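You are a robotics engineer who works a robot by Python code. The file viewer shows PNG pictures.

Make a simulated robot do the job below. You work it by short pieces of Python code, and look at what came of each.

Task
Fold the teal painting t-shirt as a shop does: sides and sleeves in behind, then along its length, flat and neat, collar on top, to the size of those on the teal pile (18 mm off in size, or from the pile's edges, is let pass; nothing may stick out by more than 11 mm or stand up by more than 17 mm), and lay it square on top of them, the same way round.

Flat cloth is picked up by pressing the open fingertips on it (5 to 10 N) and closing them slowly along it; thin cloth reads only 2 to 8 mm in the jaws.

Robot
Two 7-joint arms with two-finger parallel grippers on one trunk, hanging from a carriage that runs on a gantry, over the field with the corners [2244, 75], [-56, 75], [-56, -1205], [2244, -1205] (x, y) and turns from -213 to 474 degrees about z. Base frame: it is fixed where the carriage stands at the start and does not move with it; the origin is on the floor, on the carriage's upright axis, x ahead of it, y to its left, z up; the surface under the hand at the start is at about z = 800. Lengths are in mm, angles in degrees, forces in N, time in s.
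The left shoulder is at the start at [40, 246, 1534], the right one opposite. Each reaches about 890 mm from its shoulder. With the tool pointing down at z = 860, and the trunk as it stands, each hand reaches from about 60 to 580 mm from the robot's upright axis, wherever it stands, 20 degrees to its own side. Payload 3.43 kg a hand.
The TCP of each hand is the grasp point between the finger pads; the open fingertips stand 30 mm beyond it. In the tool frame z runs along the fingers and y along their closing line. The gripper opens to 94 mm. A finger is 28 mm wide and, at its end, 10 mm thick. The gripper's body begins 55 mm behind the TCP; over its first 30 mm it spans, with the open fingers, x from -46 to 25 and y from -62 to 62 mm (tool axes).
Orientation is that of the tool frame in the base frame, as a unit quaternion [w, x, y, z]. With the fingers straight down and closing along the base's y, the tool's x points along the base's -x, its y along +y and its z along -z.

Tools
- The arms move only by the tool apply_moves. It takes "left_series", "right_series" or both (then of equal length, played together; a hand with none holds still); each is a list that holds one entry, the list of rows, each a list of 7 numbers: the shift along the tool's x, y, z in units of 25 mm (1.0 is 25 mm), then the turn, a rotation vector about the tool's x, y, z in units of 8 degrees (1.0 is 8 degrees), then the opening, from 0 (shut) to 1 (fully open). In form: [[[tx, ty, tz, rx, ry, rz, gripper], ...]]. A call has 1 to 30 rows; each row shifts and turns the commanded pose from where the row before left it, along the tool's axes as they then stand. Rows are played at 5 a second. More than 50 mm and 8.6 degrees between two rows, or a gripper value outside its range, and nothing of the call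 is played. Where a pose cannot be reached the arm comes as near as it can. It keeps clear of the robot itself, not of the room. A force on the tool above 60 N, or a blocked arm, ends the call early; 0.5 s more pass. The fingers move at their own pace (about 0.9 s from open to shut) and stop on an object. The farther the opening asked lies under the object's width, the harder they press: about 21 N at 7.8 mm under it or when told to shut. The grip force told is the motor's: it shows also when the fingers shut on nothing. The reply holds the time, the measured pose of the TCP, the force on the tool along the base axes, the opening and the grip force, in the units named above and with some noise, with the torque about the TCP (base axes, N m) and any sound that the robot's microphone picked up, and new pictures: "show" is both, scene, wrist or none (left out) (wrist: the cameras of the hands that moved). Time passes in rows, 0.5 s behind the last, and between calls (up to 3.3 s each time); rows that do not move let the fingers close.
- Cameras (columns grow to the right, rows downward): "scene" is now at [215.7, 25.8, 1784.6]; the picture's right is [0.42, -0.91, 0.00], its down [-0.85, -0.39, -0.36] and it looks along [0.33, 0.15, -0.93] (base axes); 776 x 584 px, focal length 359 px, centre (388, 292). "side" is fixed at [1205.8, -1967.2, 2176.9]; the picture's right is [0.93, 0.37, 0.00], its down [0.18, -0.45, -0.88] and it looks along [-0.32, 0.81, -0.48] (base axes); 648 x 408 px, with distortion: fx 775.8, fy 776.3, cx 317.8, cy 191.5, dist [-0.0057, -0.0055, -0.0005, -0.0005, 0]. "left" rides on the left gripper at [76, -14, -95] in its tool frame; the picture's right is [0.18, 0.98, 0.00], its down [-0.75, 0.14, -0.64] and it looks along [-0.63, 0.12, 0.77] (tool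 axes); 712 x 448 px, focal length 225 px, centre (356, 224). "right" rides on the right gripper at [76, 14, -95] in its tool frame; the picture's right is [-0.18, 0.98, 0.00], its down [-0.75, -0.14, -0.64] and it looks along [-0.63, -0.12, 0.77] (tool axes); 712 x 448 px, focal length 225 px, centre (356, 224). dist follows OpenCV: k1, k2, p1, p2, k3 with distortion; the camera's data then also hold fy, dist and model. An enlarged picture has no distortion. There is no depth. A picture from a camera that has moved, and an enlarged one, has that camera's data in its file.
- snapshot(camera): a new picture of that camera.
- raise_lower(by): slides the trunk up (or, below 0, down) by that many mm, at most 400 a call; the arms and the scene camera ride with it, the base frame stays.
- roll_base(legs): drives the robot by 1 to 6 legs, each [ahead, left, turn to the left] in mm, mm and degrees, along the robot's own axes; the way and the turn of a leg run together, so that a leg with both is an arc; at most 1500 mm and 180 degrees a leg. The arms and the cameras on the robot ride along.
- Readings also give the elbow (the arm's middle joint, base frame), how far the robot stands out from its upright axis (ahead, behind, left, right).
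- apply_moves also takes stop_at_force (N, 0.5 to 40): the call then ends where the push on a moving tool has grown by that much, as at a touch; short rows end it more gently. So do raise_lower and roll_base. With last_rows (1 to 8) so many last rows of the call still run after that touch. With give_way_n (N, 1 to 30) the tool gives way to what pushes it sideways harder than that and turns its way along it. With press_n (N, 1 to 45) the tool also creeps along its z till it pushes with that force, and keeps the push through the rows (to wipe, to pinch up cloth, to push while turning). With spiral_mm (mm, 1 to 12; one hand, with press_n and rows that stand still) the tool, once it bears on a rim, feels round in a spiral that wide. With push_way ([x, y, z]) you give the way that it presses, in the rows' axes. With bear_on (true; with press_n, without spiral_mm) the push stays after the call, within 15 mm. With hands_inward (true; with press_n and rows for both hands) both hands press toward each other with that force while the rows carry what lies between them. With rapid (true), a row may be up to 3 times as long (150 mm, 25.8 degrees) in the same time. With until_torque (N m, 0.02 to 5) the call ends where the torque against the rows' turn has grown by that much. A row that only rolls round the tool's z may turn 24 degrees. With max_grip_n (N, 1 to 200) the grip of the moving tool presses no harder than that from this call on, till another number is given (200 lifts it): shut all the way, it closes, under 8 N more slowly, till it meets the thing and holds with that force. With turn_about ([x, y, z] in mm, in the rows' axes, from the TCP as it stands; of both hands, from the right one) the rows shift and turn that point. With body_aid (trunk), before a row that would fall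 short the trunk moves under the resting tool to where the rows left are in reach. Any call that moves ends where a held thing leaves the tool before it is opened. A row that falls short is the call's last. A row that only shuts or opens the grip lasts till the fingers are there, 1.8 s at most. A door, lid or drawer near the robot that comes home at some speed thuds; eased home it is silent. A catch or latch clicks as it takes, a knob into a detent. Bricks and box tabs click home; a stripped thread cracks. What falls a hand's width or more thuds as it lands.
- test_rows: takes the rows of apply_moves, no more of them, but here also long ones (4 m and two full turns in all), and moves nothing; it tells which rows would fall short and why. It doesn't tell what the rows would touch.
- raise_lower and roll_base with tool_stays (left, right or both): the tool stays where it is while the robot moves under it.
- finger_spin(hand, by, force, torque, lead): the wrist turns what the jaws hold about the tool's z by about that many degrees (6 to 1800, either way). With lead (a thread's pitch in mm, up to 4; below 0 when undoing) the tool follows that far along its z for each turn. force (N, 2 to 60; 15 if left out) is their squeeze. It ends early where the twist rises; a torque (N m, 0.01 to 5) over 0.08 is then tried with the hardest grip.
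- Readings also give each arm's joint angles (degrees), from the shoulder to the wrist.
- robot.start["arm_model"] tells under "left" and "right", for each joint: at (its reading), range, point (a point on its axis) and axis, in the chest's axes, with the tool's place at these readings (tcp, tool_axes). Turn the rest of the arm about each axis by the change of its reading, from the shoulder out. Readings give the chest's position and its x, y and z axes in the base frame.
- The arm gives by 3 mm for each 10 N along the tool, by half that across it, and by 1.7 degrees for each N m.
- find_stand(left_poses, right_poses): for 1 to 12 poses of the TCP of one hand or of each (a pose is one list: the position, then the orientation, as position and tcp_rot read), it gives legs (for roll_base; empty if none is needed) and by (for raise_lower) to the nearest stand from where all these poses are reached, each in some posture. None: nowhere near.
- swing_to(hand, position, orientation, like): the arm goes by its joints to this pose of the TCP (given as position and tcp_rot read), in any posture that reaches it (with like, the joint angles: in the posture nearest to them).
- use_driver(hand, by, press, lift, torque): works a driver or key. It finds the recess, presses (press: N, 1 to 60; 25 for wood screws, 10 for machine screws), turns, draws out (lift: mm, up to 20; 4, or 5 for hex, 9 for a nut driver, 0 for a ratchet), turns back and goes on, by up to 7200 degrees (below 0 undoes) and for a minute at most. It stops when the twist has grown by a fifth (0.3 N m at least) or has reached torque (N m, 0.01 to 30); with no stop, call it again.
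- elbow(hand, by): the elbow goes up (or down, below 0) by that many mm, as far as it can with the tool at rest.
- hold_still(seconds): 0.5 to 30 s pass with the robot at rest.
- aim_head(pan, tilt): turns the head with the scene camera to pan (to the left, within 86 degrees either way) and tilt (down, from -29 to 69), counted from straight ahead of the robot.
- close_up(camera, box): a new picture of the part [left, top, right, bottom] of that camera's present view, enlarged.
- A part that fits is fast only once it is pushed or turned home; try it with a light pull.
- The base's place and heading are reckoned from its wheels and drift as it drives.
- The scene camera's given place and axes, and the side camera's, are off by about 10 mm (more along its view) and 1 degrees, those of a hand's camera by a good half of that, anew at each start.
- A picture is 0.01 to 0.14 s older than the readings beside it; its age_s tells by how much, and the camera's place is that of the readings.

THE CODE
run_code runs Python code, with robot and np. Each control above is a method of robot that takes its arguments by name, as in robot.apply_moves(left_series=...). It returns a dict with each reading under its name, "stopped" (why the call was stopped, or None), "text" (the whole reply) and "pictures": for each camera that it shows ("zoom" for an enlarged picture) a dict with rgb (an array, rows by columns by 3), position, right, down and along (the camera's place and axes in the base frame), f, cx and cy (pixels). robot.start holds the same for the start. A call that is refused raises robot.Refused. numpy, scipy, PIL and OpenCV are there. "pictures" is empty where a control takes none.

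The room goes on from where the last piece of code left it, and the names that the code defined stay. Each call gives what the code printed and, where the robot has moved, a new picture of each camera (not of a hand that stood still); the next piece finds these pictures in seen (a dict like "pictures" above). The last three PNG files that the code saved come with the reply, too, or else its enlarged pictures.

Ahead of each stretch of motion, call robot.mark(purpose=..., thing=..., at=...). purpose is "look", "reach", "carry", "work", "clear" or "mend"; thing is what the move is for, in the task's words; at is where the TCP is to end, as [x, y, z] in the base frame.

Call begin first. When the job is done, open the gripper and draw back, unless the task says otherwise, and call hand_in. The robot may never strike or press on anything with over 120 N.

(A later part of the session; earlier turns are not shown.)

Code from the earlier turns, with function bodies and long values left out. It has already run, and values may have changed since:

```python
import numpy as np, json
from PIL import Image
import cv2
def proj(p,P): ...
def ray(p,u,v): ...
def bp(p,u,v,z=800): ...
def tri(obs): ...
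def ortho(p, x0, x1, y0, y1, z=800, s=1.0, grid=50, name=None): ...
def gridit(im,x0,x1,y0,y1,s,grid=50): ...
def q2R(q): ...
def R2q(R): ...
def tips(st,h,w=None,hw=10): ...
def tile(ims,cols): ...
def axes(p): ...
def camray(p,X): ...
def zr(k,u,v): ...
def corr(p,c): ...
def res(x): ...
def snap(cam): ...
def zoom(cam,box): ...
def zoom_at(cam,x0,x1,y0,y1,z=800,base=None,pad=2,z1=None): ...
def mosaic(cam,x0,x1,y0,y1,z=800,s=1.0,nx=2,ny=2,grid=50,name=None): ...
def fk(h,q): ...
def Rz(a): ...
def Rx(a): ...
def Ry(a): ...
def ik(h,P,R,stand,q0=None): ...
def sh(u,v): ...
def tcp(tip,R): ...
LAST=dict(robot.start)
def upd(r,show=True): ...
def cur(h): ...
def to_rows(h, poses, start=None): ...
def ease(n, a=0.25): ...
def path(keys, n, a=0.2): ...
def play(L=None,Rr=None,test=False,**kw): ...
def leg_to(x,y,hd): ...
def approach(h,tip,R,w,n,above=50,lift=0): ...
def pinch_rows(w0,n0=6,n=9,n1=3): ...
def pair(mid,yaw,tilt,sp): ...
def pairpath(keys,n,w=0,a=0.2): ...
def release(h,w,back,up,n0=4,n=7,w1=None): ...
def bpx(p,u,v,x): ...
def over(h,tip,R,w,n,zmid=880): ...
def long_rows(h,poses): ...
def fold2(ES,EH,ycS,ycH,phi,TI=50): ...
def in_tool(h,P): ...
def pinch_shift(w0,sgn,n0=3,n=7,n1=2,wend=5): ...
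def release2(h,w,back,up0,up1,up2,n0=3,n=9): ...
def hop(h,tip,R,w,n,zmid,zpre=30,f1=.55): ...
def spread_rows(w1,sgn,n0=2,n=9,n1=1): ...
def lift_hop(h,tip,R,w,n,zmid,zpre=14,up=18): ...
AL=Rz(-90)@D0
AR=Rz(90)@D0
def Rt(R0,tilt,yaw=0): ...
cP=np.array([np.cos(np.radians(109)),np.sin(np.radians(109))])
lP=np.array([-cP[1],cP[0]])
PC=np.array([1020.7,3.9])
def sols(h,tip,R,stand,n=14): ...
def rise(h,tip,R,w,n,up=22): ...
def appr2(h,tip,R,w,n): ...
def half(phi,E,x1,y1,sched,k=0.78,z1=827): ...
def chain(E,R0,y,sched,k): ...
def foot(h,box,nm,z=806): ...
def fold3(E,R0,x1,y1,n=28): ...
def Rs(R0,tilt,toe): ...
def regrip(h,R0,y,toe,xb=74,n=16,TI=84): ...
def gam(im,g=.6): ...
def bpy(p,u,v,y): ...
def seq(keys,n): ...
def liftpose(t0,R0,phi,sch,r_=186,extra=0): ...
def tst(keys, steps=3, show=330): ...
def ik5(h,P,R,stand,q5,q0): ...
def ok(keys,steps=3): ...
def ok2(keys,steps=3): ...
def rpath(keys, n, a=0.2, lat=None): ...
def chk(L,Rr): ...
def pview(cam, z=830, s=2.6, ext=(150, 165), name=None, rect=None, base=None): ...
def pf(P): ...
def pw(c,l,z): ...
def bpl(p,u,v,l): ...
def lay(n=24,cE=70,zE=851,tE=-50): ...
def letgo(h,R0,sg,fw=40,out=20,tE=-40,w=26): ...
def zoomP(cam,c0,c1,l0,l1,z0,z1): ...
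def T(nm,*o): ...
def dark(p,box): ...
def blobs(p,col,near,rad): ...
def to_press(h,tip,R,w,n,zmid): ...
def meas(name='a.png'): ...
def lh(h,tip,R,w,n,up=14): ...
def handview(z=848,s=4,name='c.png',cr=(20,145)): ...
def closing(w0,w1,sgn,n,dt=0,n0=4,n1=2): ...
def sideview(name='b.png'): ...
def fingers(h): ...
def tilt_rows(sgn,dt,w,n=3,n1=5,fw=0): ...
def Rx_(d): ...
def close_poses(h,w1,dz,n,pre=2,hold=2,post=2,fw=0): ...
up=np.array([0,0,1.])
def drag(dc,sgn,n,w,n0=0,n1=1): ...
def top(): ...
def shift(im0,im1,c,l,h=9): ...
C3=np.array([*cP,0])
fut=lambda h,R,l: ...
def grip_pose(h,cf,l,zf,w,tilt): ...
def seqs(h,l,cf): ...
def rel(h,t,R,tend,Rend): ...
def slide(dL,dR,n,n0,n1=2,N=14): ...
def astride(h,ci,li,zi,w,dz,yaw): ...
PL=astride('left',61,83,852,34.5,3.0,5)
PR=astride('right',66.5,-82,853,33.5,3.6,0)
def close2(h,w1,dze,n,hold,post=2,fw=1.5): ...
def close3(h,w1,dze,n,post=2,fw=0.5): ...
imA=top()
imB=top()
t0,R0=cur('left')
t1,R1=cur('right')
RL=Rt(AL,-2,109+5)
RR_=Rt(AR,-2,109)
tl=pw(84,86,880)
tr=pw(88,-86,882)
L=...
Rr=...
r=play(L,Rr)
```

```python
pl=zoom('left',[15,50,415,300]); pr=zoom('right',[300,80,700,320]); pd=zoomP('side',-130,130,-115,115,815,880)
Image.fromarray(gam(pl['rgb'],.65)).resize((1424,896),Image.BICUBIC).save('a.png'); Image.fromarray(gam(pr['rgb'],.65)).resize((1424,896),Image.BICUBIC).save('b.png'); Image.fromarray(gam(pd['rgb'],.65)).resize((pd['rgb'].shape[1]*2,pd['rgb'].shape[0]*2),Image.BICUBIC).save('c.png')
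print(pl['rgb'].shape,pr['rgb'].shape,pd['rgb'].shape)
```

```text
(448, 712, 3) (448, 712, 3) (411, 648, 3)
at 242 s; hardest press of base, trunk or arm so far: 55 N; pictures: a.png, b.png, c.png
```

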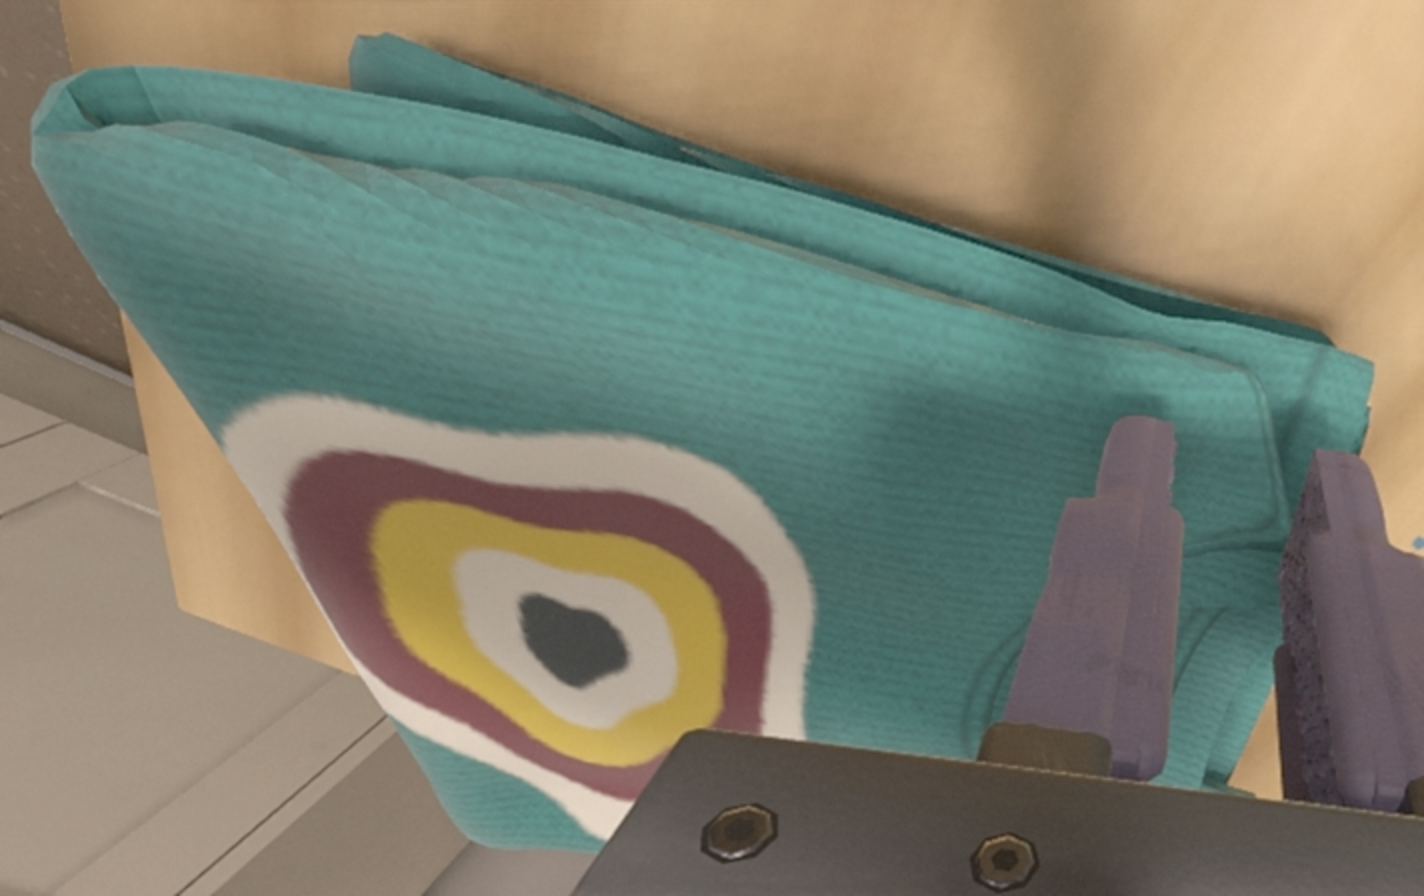

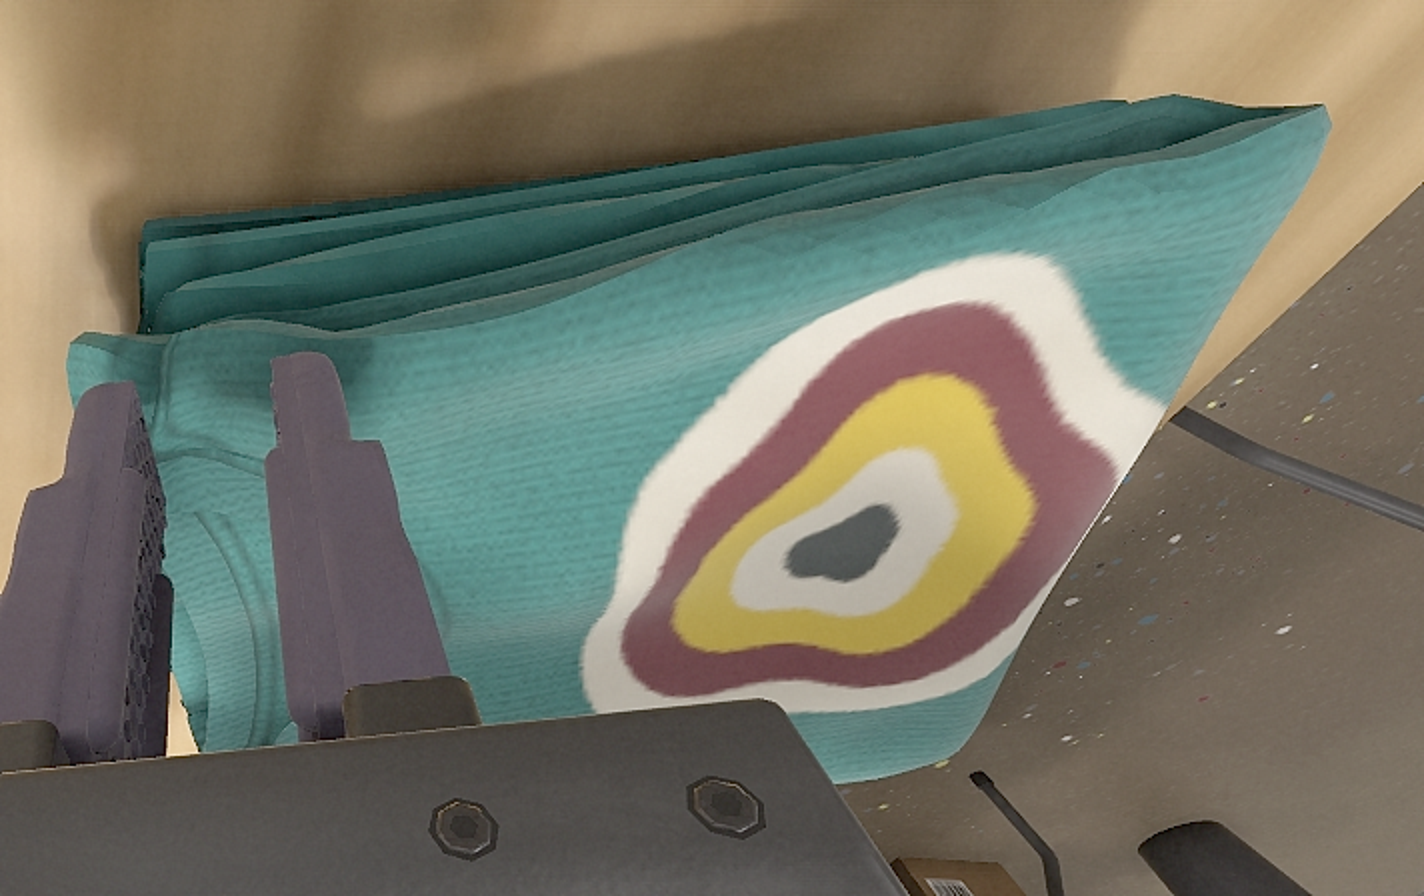

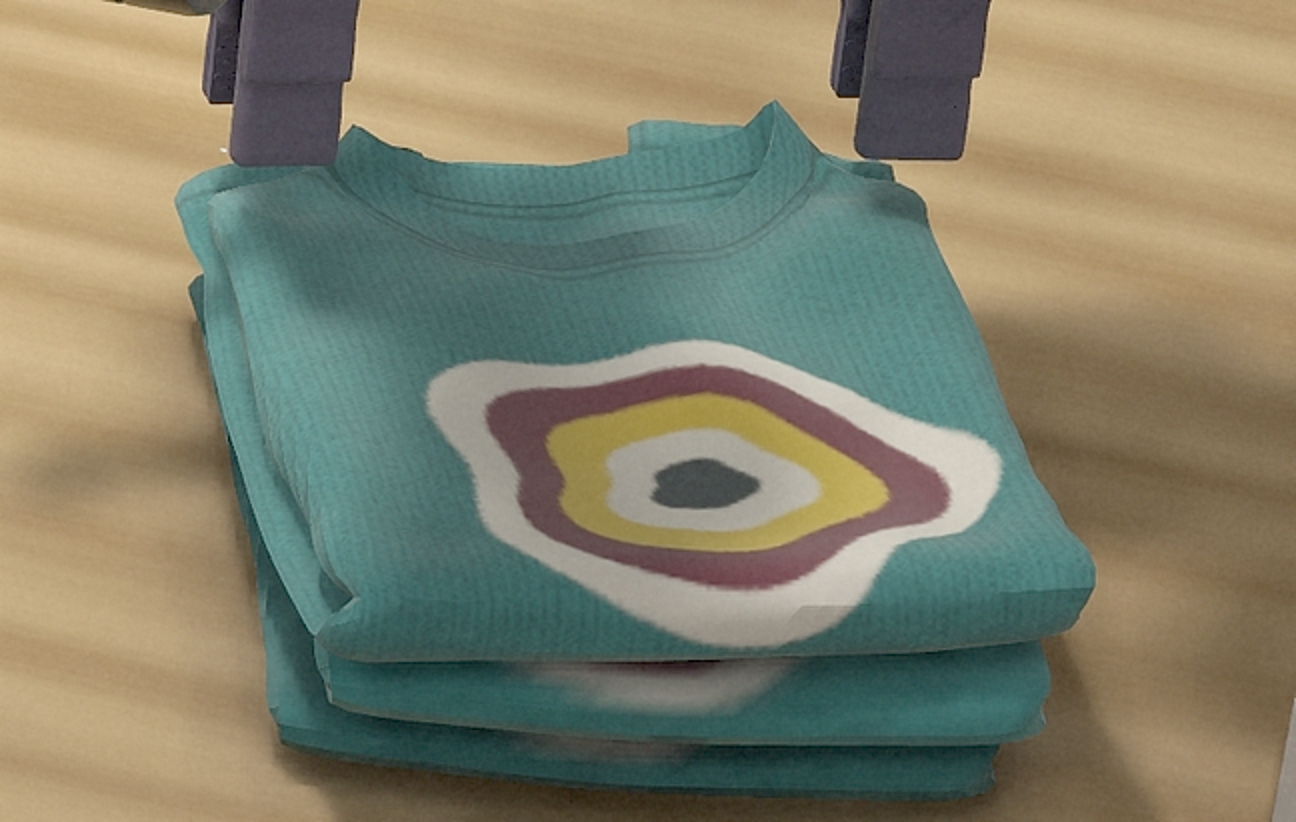

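```python
def ortho(p,z,cs,ls):
    Lg,Cg=np.meshgrid(ls,cs); P=np.concatenate([PC+Lg[...,None]*lP+Cg[...,None]*cP,np.full_like(Lg,z)[...,None]],-1)
    uv=proj(p,P).astype(np.float32); return cv2.remap(p['rgb'],uv[...,0]-.5,uv[...,1]-.5,cv2.INTER_LINEAR).astype(np.float32)
def hmap(cams=('side',),s=1.5,win=9,zs=np.arange(842,886,1.)):
    cs=np.arange(130,-130,-1/s); ls=np.arange(110,-110,-1/s)
    ps=zoomP('scene',-130,130,-110,110,850,870); others=[zoomP(c,-130,130,-110,110,845,880) for c in cams]
    G=lambda x,sg:cv2.GaussianBlur(x,(0,0),sg*s)
    def feat(im):
        g=np.log(im+8); return G(g,.8)-G(g,3.5)
    sc=[]
    for z in zs:
        a=feat(ortho(ps,z,cs,ls)); t=0
        for o in others:
            b=feat(ortho(o,z,cs,ls)); t=t+G((a*b).sum(-1),win)/np.sqrt(G((a*a).sum(-1),win)*G((b*b).sum(-1),win)+1e-12)
        sc.append(t/len(others))
    sc=np.array(sc); return cs,ls,zs[sc.argmax(0)],sc.max(0)
def ptab(cs,ls,Z,Q,q=.5):
    print('c\\l '+' '.join('%4d'%l for l in range(90,-101,-15)))
    for c in range(115,-126,-15):
        i=np.abs(cs-c).argmin(); print('%4d'%c,' '.join(('%4d'%Z[i,np.abs(ls-l).argmin()] if Q[i,np.abs(ls-l).argmin()]>q else '   .') for l in range(90,-101,-15)))
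ptab(*hmap(('side',)),q=.4)
ptab(*hmap(('left','right')),q=.4)
ps=zoomP('scene',60,135,-80,70,850,870)
for z in (850,855,860,865,870,875,880): print(z,'tipL',pf(bp(pd,178,62,z)).round(0)[:2],'tipR',pf(bp(pd,388,50,z)).round(0)[:2],'foldL top',pf(bp(pd,178,298,z)).round(0)[:2],'foldR',pf(bp(pd,546,280,z)).round(0)[:2],'| R edge',pf(bp(pr,215,167,z)).round(0)[:2],pf(bp(pr,450,95,z)).round(0)[:2],pf(bp(pr,662,54,z)).round(0)[:2],'| L',pf(bp(pl,17,70,z)).round(0)[:2])
```

```text
c\l   90   75   60   45   30   15    0  -15  -30  -45  -60  -75  -90
 115    .    .    .    .  847  846  846    .  857    .    .    .  885
 100    .    .    .    .    .    .  846    .    .    .    .    .    .
  85    .    .    .    .    .  849    .    .  855    .    .    .    .
  70    .    .    .    .    .    .    .    .    .  861    .    .    .
  55    .    .    .    .    .    .    .    .    .  861    .    .    .
  40    .    .    .    .    .    .    .    .    .    .    .    .    .
  25    .    .    .    .    .    .    .    .    .    .    .    .    .
  10    .    .    .  862  859  859    .  867  866  863  861    .    .
  -5    .    .  864  862  860  859    .  866  866  862  861  860    .
 -20    .    .  864  863  860  859  860  865  865  863  860  860  860
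 -35    .  860  860  859  859  859  860  861  863  862  860  859  863
 -50    .  861  861  859  858  859  861  861  862  861  859  859    .
 -65    .  855  860  859  859  860  861  862  863  864  864    .    .
 -80    .    .  862  864  864    .  862  862  865  866  865  865  865
 -95    .    .  866  867  867  866  866  866  868  868  867  866  866
-110    .    .  867  867  867  867  866  866  868  870  850  850    .
-125    .    .    .    .    .    .  866  866    .  849  850  850    .
c\l   90   75   60   45   30   15    0  -15  -30  -45  -60  -75  -90
 115    .    .    .    .    .    .    .    .    .    .    .    .    .
 100    .    .    .    .    .    .    .    .    .    .    .    .    .
  85    .    .    .    .    .    .    .    .    .    .    .    .    .
  70    .    .    .    .    .    .    .    .    .    .    .    .    .
  55    .    .    .    .    .    .    .    .    .    .    .    .    .
  40    .    .    .    .    .    .    .    .    .    .    .    .    .
  25    .    .    .    .    .    .    .    .    .    .    .    .    .
  10    .    .    .    .  856  856  860  863  863  862    .    .    .
  -5    .    .    .  858  857  856  860  863  864    .  862    .    .
 -20    .    .  859  858  857  856  859  863  864  864  862  861    .
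 -35    .    .  857  858    .  855  857  860  864  863  861    .    .
 -50    .    .  858  858    .    .  857  858  862  862  860    .    .
 -65    .    .    .    .    .    .  859  860  860  860    .    .    .
 -80    .    .  867  867  864  864  860  860  860  861    .    .    .
 -95    .    .  867  868  867  865  864  863    .  852  850    .    .
-110    .    .    .  868  867    .    .    .  846  847    .    .    .
-125    .    .    .    .    .    .    .    .    .    .    .    .    .
850 tipL [128.  53.] tipR [144. -68.] foldL top [-97.  84.] foldR [ -74. -110.] | R edge [ 40. -81.] [-48. -94.] [-120.  -94.] | L [-134.   79.]
855 tipL [120.  55.] tipR [137. -66.] foldL top [-104.   86.] foldR [ -81. -108.] | R edge [ 41. -84.] [-44. -96.] [-114.  -97.] | L [-128.   82.]
860 tipL [112.  56.] tipR [129. -63.] foldL top [-111.   87.] foldR [ -88. -105.] | R edge [ 42. -86.] [-40. -98.] [-107.  -99.] | L [-121.   85.]
865 tipL [105.  58.] tipR [121. -61.] foldL top [-118.   89.] foldR [ -95. -103.] | R edge [ 44. -89.] [ -36. -100.] [-101. -101.] | L [-115.   87.]
870 tipL [97. 59.] tipR [113. -59.] foldL top [-125.   90.] foldR [-102. -101.] | R edge [ 45. -92.] [ -32. -103.] [ -94. -103.] | L [-108.   90.]
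875 tipL [89. 61.] tipR [106. -57.] foldL top [-132.   92.] foldR [-109.  -99.] | R edge [ 46. -94.] [ -28. -105.] [ -88. -106.] | L [-102.   92.]
880 tipL [82. 63.] tipR [ 98. -55.] foldL top [-138.   93.] foldR [-116.  -97.] | R edge [ 48. -97.] [ -24. -107.] [ -82. -108.] | L [-95.  95.]
at 242 s; hardest press of base, trunk or arm so far: 55 N; pictures: 830_zoom.png, 832_zoom.png, 834_zoom.png
```

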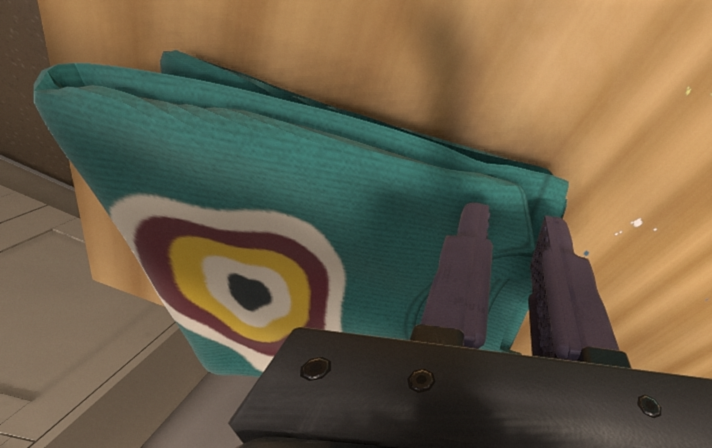

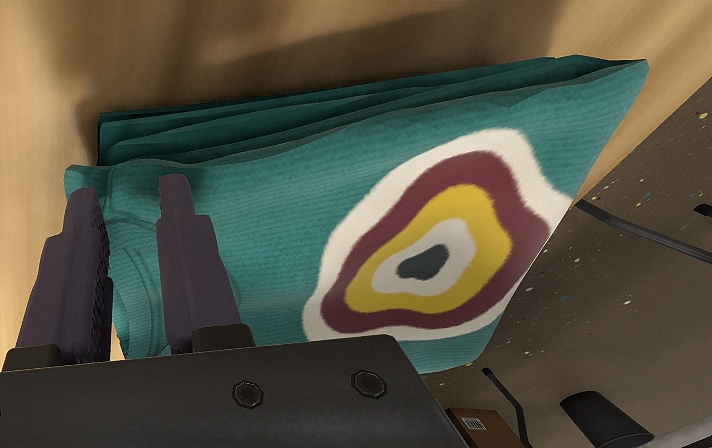

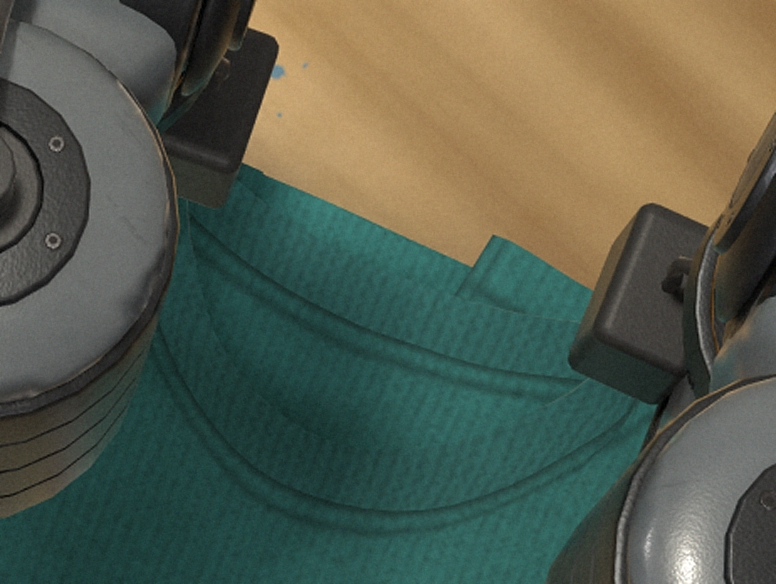

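```python
robot.mark(purpose='mend',thing='teal painting t-shirt',at=[float(x) for x in tcp(pw(80,85,850),cur('left')[1])])
r=upd(robot.roll_base(legs=[[95,0,0]],tool_stays='both'))
for h in ('left','right'): print(h,fingers(h),LAST[h+'_wrist_force'],LAST[h+'_elbow'])
handview(850,4,'c.png',cr=(20,145))
im,p=pview('scene',855,ext=(150,165),s=2.4,name='a.png',rect=(-100,94,-125,119))
```

```text
stopped: None | base [1098.1, -200.8, 108.9] chest [1094.9, -200.4, 1511.4]
  left tip [911.4  55.6 878.1] z [ 0.01 -0.03 -1.  ] y [-0.41  0.91 -0.03] F [-1.6, 1.5, 0.3] w 23.2 gf 0.1 q [-11.1, 1.3, -32.6, 93.3, 36.9, -83.7, -89.2] el [870.0, -277.0, 1174.0]
  right tip [1072.7  115.6  880.4] z [ 0.01 -0.03 -1.  ] y [ 0.33 -0.94  0.03] F [-0.2, 1.0, 1.5] w 22.6 gf 0.1 q [-9.9, 1.6, -33.8, 92.7, 34.4, -84.4, -90.7] el [1318.0, -116.0, 1173.0]
left (array([101. ,  88. , 877.6]), array([ 68. ,  85. , 878.7])) [-1.6, 1.5, 0.3] [870.0, -277.0, 1174.0]
right (array([105. , -85.5, 879.9]), array([ 72.4, -85.5, 881. ])) [-0.2, 1.0, 1.5] [1318.0, -116.0, 1173.0]
at 245 s; hardest press of base, trunk or arm so far: 55 N; pictures: scene, side, c.png, a.png
```

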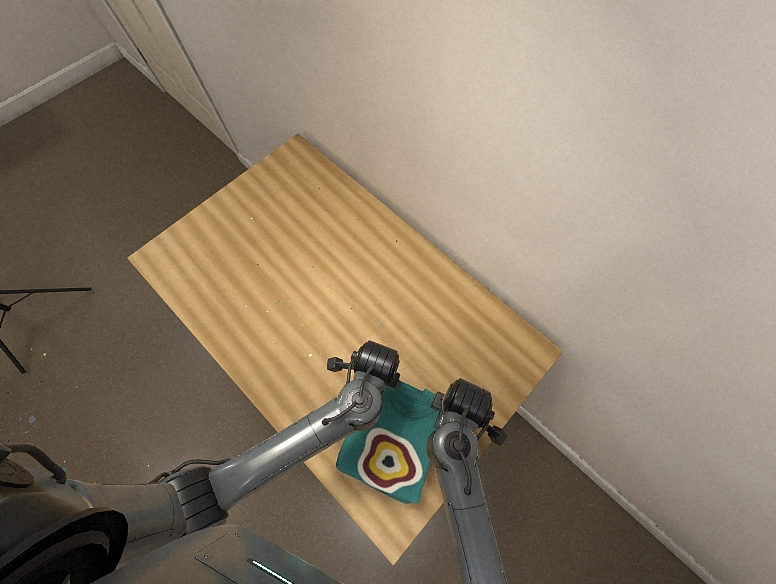

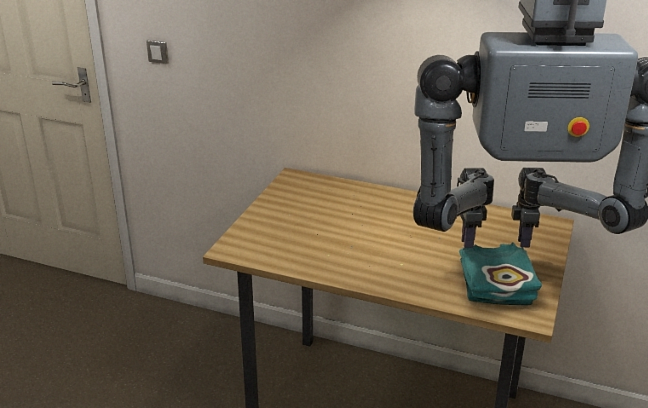

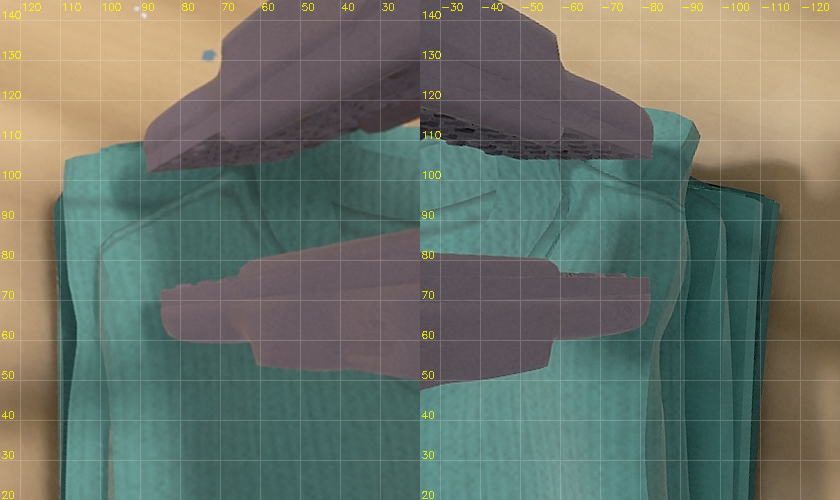

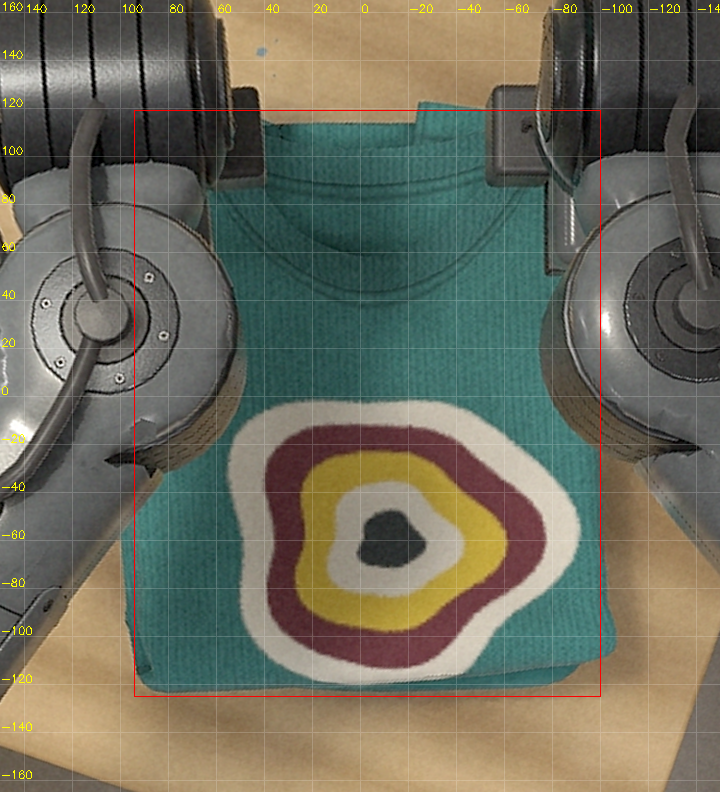

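```python
t0,R0=cur('left'); t1,R1=cur('right')
PL=astride('left',51.5,81,854,45,3.4,8); PR=astride('right',60,-82,855,43,4.3,0)
L=path([(0,t0,R0,23),(0.5,PL[0]+17*up,PL[1],45),(1,*PL)],6); Rr=path([(0,t1,R1,23),(0.5,PR[0]+18*up,PR[1],43),(1,*PR)],6)
print(chk(L,Rr))
r=play(L,Rr)
for h in ('left','right'): print(h,fingers(h))
imA=top()
L=close_poses('left',31,3.5,4,pre=1,hold=7,post=2,fw=1); Rr=close_poses('right',30,4.5,4,pre=1,hold=7,post=2,fw=1)
r=play(L,Rr,press_n=11,bear_on=True)
for h in ('left','right'): print(h,fingers(h),LAST[h+'_wrist_force'],LAST[h+'_grip_width'],LAST[h+'_finger_force'])
imB=top()
for n,(c,l) in dict(flap=(121,-24),print=(-50,-12),collar=(42,-4),neck=(86,0)).items(): print(n,shift(imA,imB,c,l,h=14 if n in('print','collar') else 7))
im,p=pview('scene',855,ext=(150,165),s=2.4,name='a.png',rect=(-100,94,-125,119))
handview(848,4,'c.png',cr=(20,145)); sideview()
```

```text
ok
stopped: None | base [1098.1, -200.7, 108.9] chest [1094.9, -200.4, 1511.4]
  left tip [915.4  50.6 852.7] z [ 0.03 -0.06 -1.  ] y [-0.45  0.89 -0.07] F [0.6, 0.1, 1.6] w 45.6 gf 0.1 q [-11.7, -2.6, -28.1, 88.0, 34.6, -80.4, -88.9] el [891.0, -272.0, 1175.0]
  right tip [1070.5  112.1  852.6] z [ 0.03 -0.08 -1.  ] y [ 0.32 -0.94  0.09] F [0.1, 0.4, 1.9] w 42.5 gf 0.5 q [-8.9, -2.3, -29.9, 85.6, 31.4, -82.3, -91.5] el [1296.0, -116.0, 1173.0]
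left (array([105.9,  88.1, 850.8]), array([ 51. ,  80.6, 854.6]))
right (array([112.2, -82.3, 850.3]), array([ 59.9, -82.3, 855. ]))
stopped: None | base [1098.1, -200.7, 108.9] chest [1094.9, -200.2, 1511.4]
  left tip [911.2  59.  846.9] z [ 0.04 -0.07 -1.  ] y [-0.45  0.89 -0.08] F [0.6, 0.2, 8.3] w 30.7 gf 0.0 q [-10.3, -4.1, -25.8, 85.5, 32.9, -80.2, -89.1] el [895.0, -261.0, 1175.0]
  right tip [1067.9  117.3  847.1] z [ 0.03 -0.11 -0.99] y [ 0.33 -0.94  0.11] F [2.3, -4.8, 11.1] w 29.4 gf 1.5 q [-7.6, -3.7, -27.8, 82.9, 29.6, -82.7, -92.0] el [1286.0, -111.0, 1174.0]
left (array([107.8,  88.4, 845.3]), array([ 67.6,  82.8, 848.5])) [0.6, 0.2, 8.3] 30.7 0.0
right (array([111.4, -81.5, 844.9]), array([ 72.2, -81.7, 849.3])) [2.3, -4.8, 11.1] 29.4 1.5
flap (0.25, -2.0, 0.98)
print (12.75, 1.75, 0.99)
collar (12.0, 0.0, 0.9)
neck (1.5, 0.0, 0.86)
at 250 s; hardest press of base, trunk or arm so far: 55 N; pictures: scene, right, left, side, a.png, c.png, b.png
```

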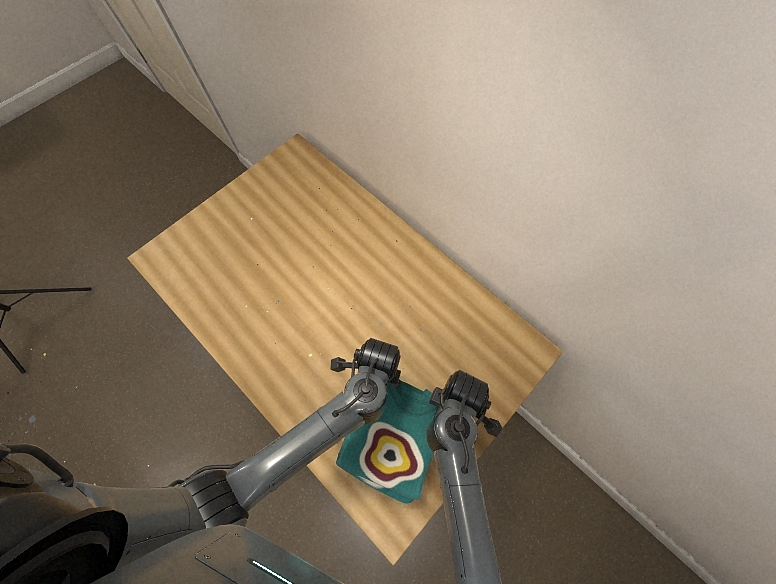

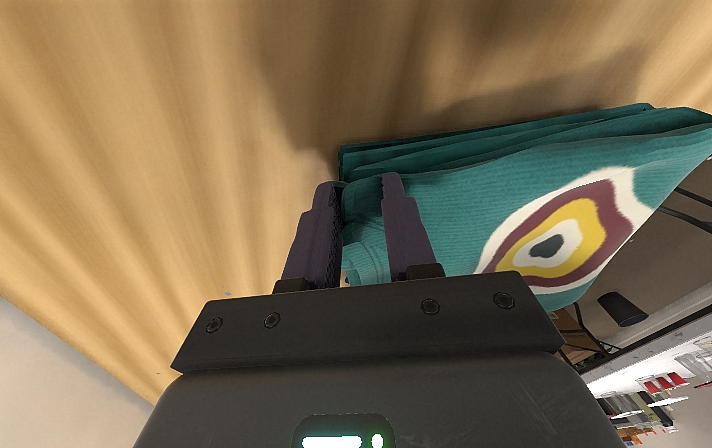

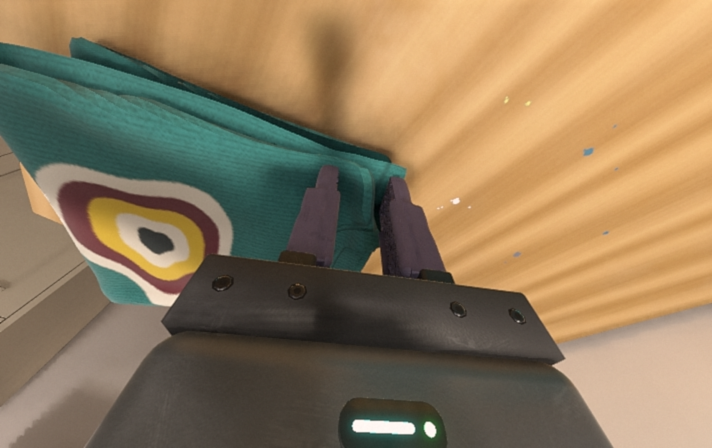

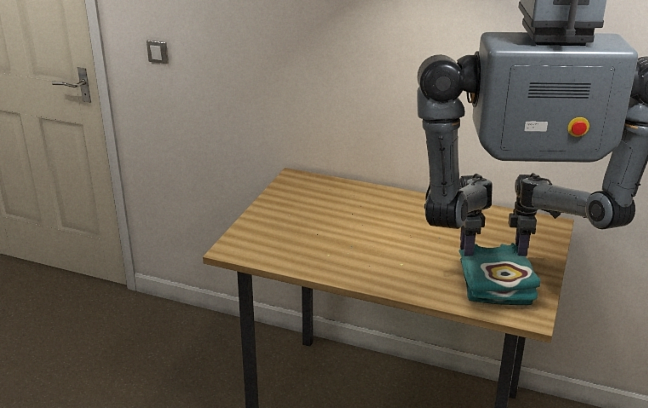

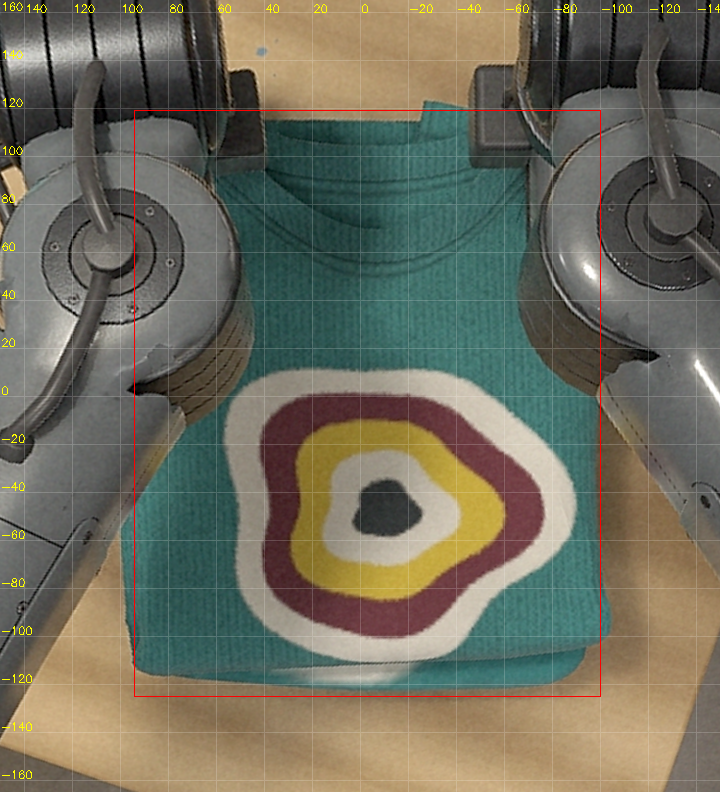

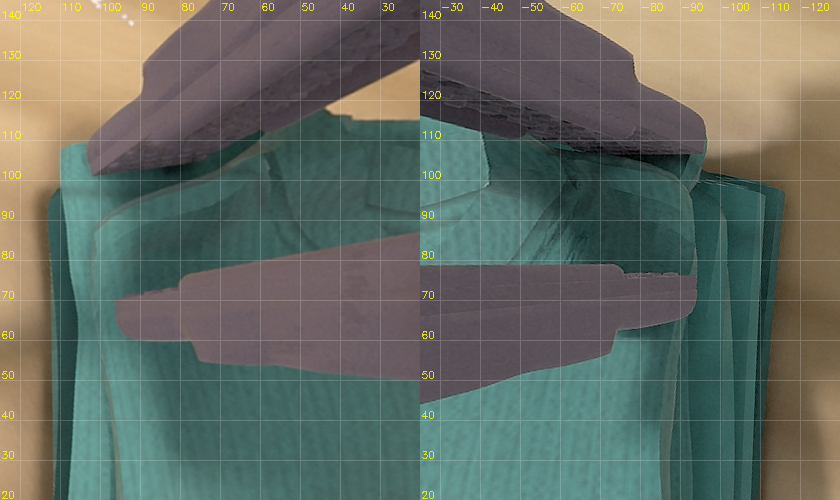

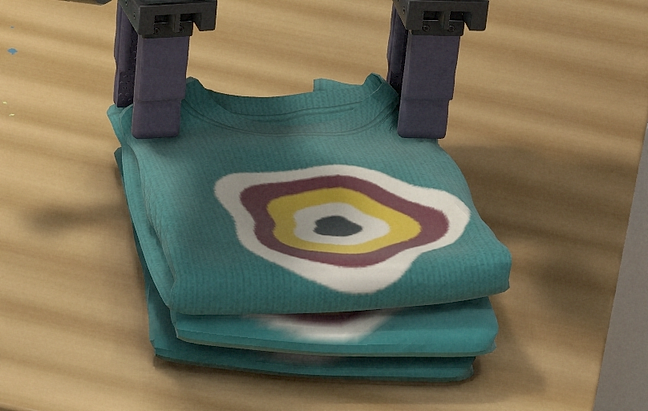

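```python
imA=top()
L=close_poses('left',21.5,3.3,3,pre=1,hold=1,post=2,fw=0); Rr=close_poses('right',20.5,4.5,3,pre=1,hold=1,post=2,fw=0)
r=play(L,Rr,press_n=11)
for h in ('left','right'): print(h,fingers(h),LAST[h+'_wrist_force'],LAST[h+'_grip_width'],LAST[h+'_finger_force'])
imB=top()
for n,(c,l) in dict(flap=(121,-26),print=(-38,-10),collar=(54,-4),neck=(88,0)).items(): print(n,shift(imA,imB,c,l,h=14 if n in('print','collar') else 7))
t0,R0=cur('left'); t1,R1=cur('right')
RL=Rt(AL,-2,109+5); RR_=Rt(AR,-2,109)
tl=pw(99,88,888); tr=pw(106,-86,890)
L=path([(0,t0,R0,21.5),(0.25,t0+9*up+1*C3,R0,26),(0.6,t0+24*up+5*C3,R0,30),(1,tl,RL,30)],7); Rr=path([(0,t1,R1,20.5),(0.25,t1+9*up+1*C3,R1,25),(0.6,t1+25*up+5*C3,R1,30),(1,tr,RR_,30)],7)
print(chk(L,Rr))
r=play(L,Rr)
imC=top()
for n,(c,l) in dict(flap=(121,-26),print=(-38,-10),collar=(54,-4),neck=(88,0)).items(): print(n,shift(imA,imC,c,l,h=14 if n in('print','collar') else 7))
im,p=pview('scene',855,ext=(150,165),s=2.4,name='a.png',rect=(-100,94,-125,119))
handview(852,4,'c.png',cr=(20,145)); sideview()
```

```text
stopped: None | base [1098.1, -200.7, 108.9] chest [1094.9, -200.5, 1511.4]
  left tip [909.9  61.7 846.7] z [ 0.05 -0.09 -0.99] y [-0.45  0.88 -0.1 ] F [0.1, -4.0, 11.7] w 21.4 gf 1.1 q [-9.0, -4.4, -25.4, 84.2, 32.6, -81.5, -89.0] el [894.0, -254.0, 1174.0]
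  right tip [1066.2  121.3  846.4] z [ 0.05 -0.14 -0.99] y [ 0.32 -0.93  0.15] F [1.2, -2.0, 11.0] w 21.4 gf 3.8 q [-5.8, -4.5, -26.9, 80.7, 28.9, -84.5, -92.0] el [1278.0, -102.0, 1174.0]
left (array([106.1,  88.2, 845. ]), array([ 75.2,  83.7, 848.3])) [0.1, -4.0, 11.7] 21.4 1.1
right (array([111.7, -81.2, 844.1]), array([ 80.7, -81.3, 848.7])) [1.2, -2.0, 11.0] 21.4 3.8
flap (0.5, 1.0, 0.98)
print (7.75, 0.25, 1.0)
collar (7.0, 0.25, 0.95)
neck (2.75, -0.25, 0.86)
ok
stopped: None | base [1098.1, -200.7, 108.9] chest [1094.9, -200.3, 1511.4]
  left tip [904.4  68.9 884. ] z [ 0.02 -0.04 -1.  ] y [-0.4   0.92 -0.04] F [-1.3, 0.4, -1.3] w 30.1 gf 0.1 q [-9.6, 1.0, -31.0, 93.0, 33.8, -85.2, -88.2] el [868.0, -268.0, 1173.0]
  right tip [1067.8  132.9  887.7] z [ 0.01 -0.03 -1.  ] y [ 0.33 -0.95  0.03] F [-0.3, -0.1, 0.0] w 30.1 gf 0.1 q [-7.7, 1.5, -33.1, 92.2, 31.9, -85.9, -88.8] el [1313.0, -104.0, 1172.0]
flap (0.75, 5.25, 0.94)
print (2.0, 0.0, 0.99)
collar (6.5, -12.75, 0.85)
neck (4.5, 0.25, 0.85)
at 254 s; hardest press of base, trunk or arm so far: 55 N; pictures: scene, right, left, side, a.png, c.png, b.png
```

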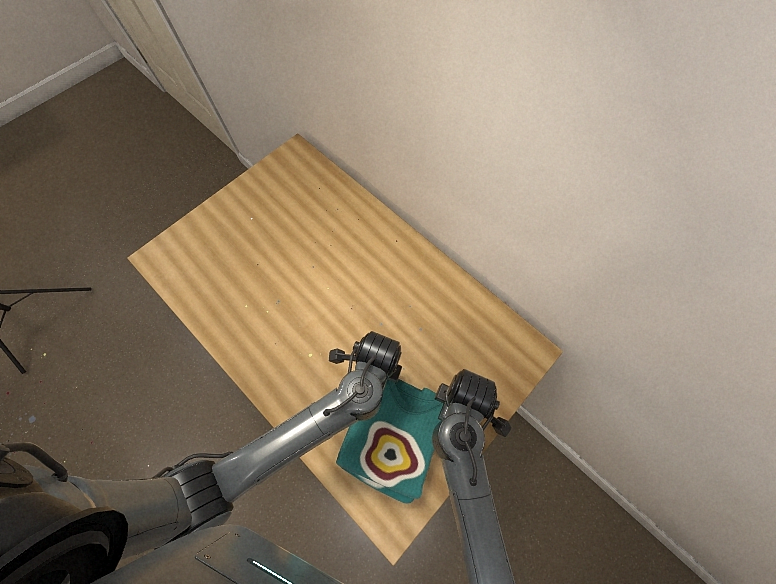

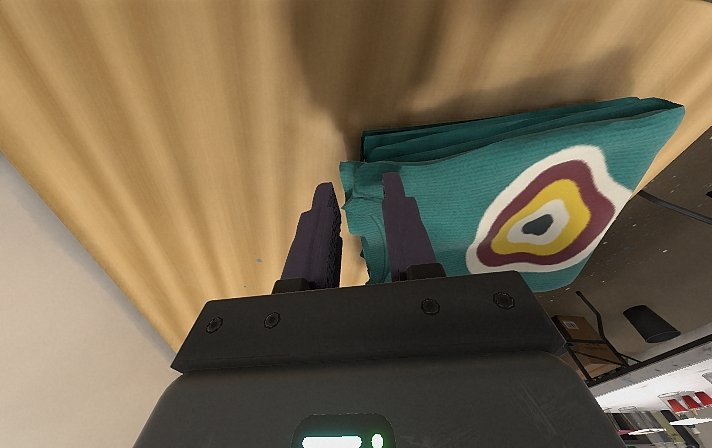

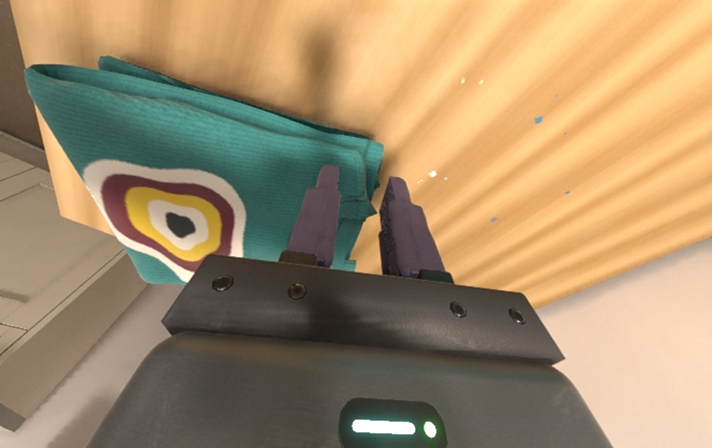

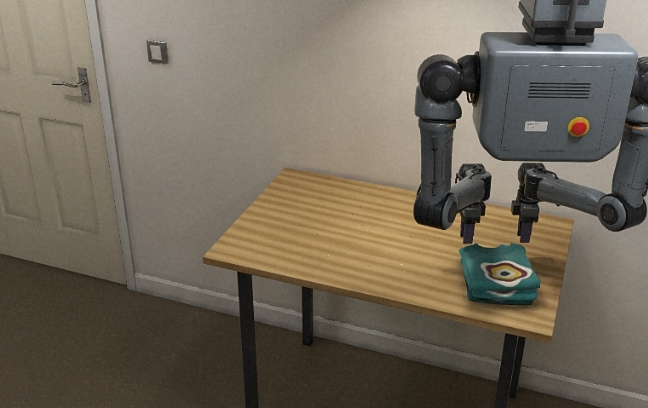

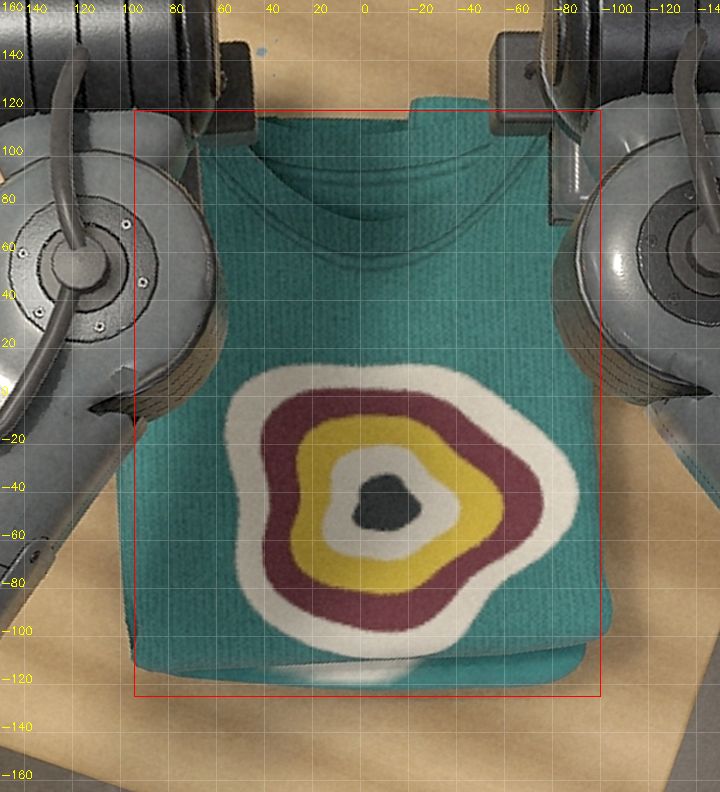

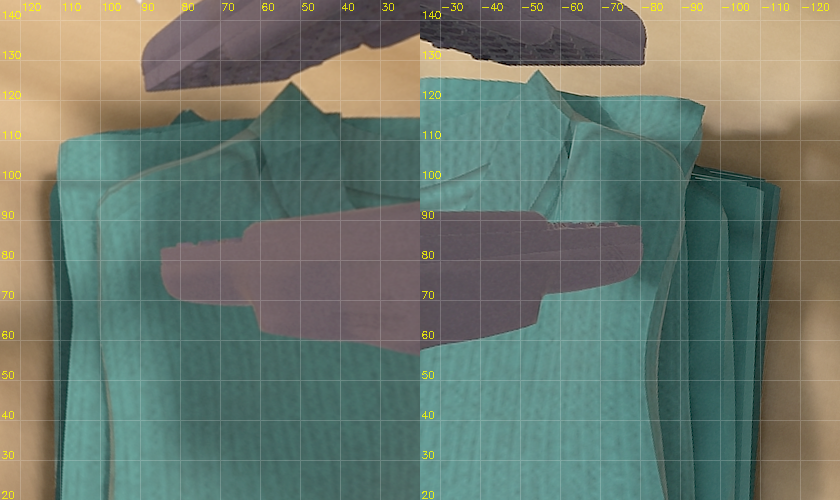

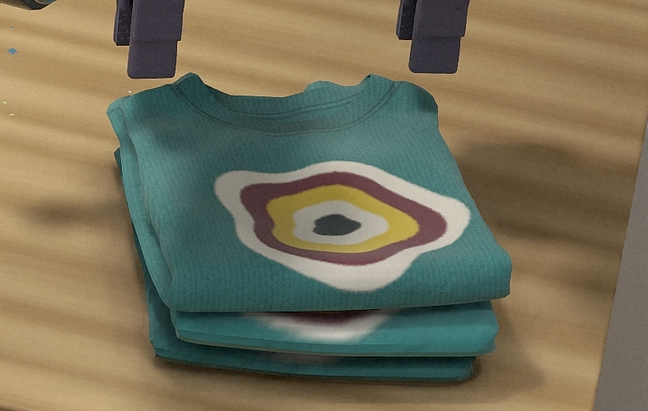

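```python
ptab(*hmap(('side',)),q=.4)
ptab(*hmap(('left','right')),q=.4)
pl=zoom('left',[15,40,415,290]); pr=zoom('right',[300,70,700,310]); pd=zoomP('side',-130,130,-115,115,815,885)
Image.fromarray(gam(pl['rgb'],.65)).resize((1068,672),Image.BICUBIC).save('a.png'); Image.fromarray(gam(pr['rgb'],.65)).resize((1068,672),Image.BICUBIC).save('b.png'); Image.fromarray(gam(pd['rgb'],.65)).resize((pd['rgb'].shape[1]*2,pd['rgb'].shape[0]*2),Image.BICUBIC).save('c.png')
```

```text
c\l   90   75   60   45   30   15    0  -15  -30  -45  -60  -75  -90
 115    .    .    .    .    .  846  846    .    .  850    .    .    .
 100    .    .    .    .    .  846  846    .    .    .    .    .    .
  85    .    .    .    .    .    .    .    .    .    .    .    .    .
  70    .    .    .    .    .    .    .    .    .  860    .    .    .
  55    .    .    .    .    .    .    .    .  880    .    .    .    .
  40    .    .    .    .    .    .    .    .    .    .    .    .    .
  25    .    .    .    .  859  859    .  868  868  867  865    .    .
  10    .    .  864  863  859  859    .  867  867  866  865  864    .
  -5    .    .  864  863  860  859    .  866  866  865  864  864    .
 -20    .  860  860  859  859  859  861  861  864  864  863  864  866
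 -35    .  862  861  859  857  860  861  861  863  863  863  862    .
 -50  855  863  861  861  861  861  861  862  864  865  865    .    .
 -65    .    .  865  866  865    .    .  864  866  866  866  867  868
 -80    .    .  868  869  869    .    .    .  870  868  867  867  867
 -95    .    .  870  870  869  870  870  870  871  871    .  851    .
-110    .    .  848    .    .  844  880    .    .    .  851  851    .
-125    .    .    .    .    .  854  855  856    .    .  850    .    .
c\l   90   75   60   45   30   15    0  -15  -30  -45  -60  -75  -90
 115    .    .    .    .  847  856  842  847  844    .    .    .    .
 100    .    .    .    .    .    .  846  848    .    .    .    .    .
  85    .    .    .    .    .    .    .    .    .    .    .    .    .
  70    .    .    .    .    .    .    .    .    .    .    .    .    .
  55    .    .    .    .    .    .    .    .    .    .    .    .    .
  40    .    .    .    .    .    .    .    .    .    .    .    .    .
  25    .    .    .    .  856  857  861  865  866  867    .    .    .
  10    .    .    .  859  856  856  861  865  866  866  866    .    .
  -5    .    .  859  859  857  856  861  865  866  866  866  866    .
 -20    .  859  859  859    .  856  857  862  865  865  865    .    .
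 -35    .    .  861  862    .    .  857  861  863  864    .    .    .
 -50    .    .    .    .    .    .  860  860  861  861    .    .    .
 -65    .    .  870  870  866  862  861  860  861  862  862    .    .
 -80    .    .  870  870  870  866  866  865    .  849  849  863    .
 -95    .    .    .  870  869  869  868  867    .    .    .    .    .
-110    .    .    .    .    .    .    .    .    .    .    .    .    .
-125    .    .    .    .    .    .  852    .    .    .    .    .    .
at 254 s; hardest press of base, trunk or arm so far: 55 N; pictures: a.png, b.png, c.png
```

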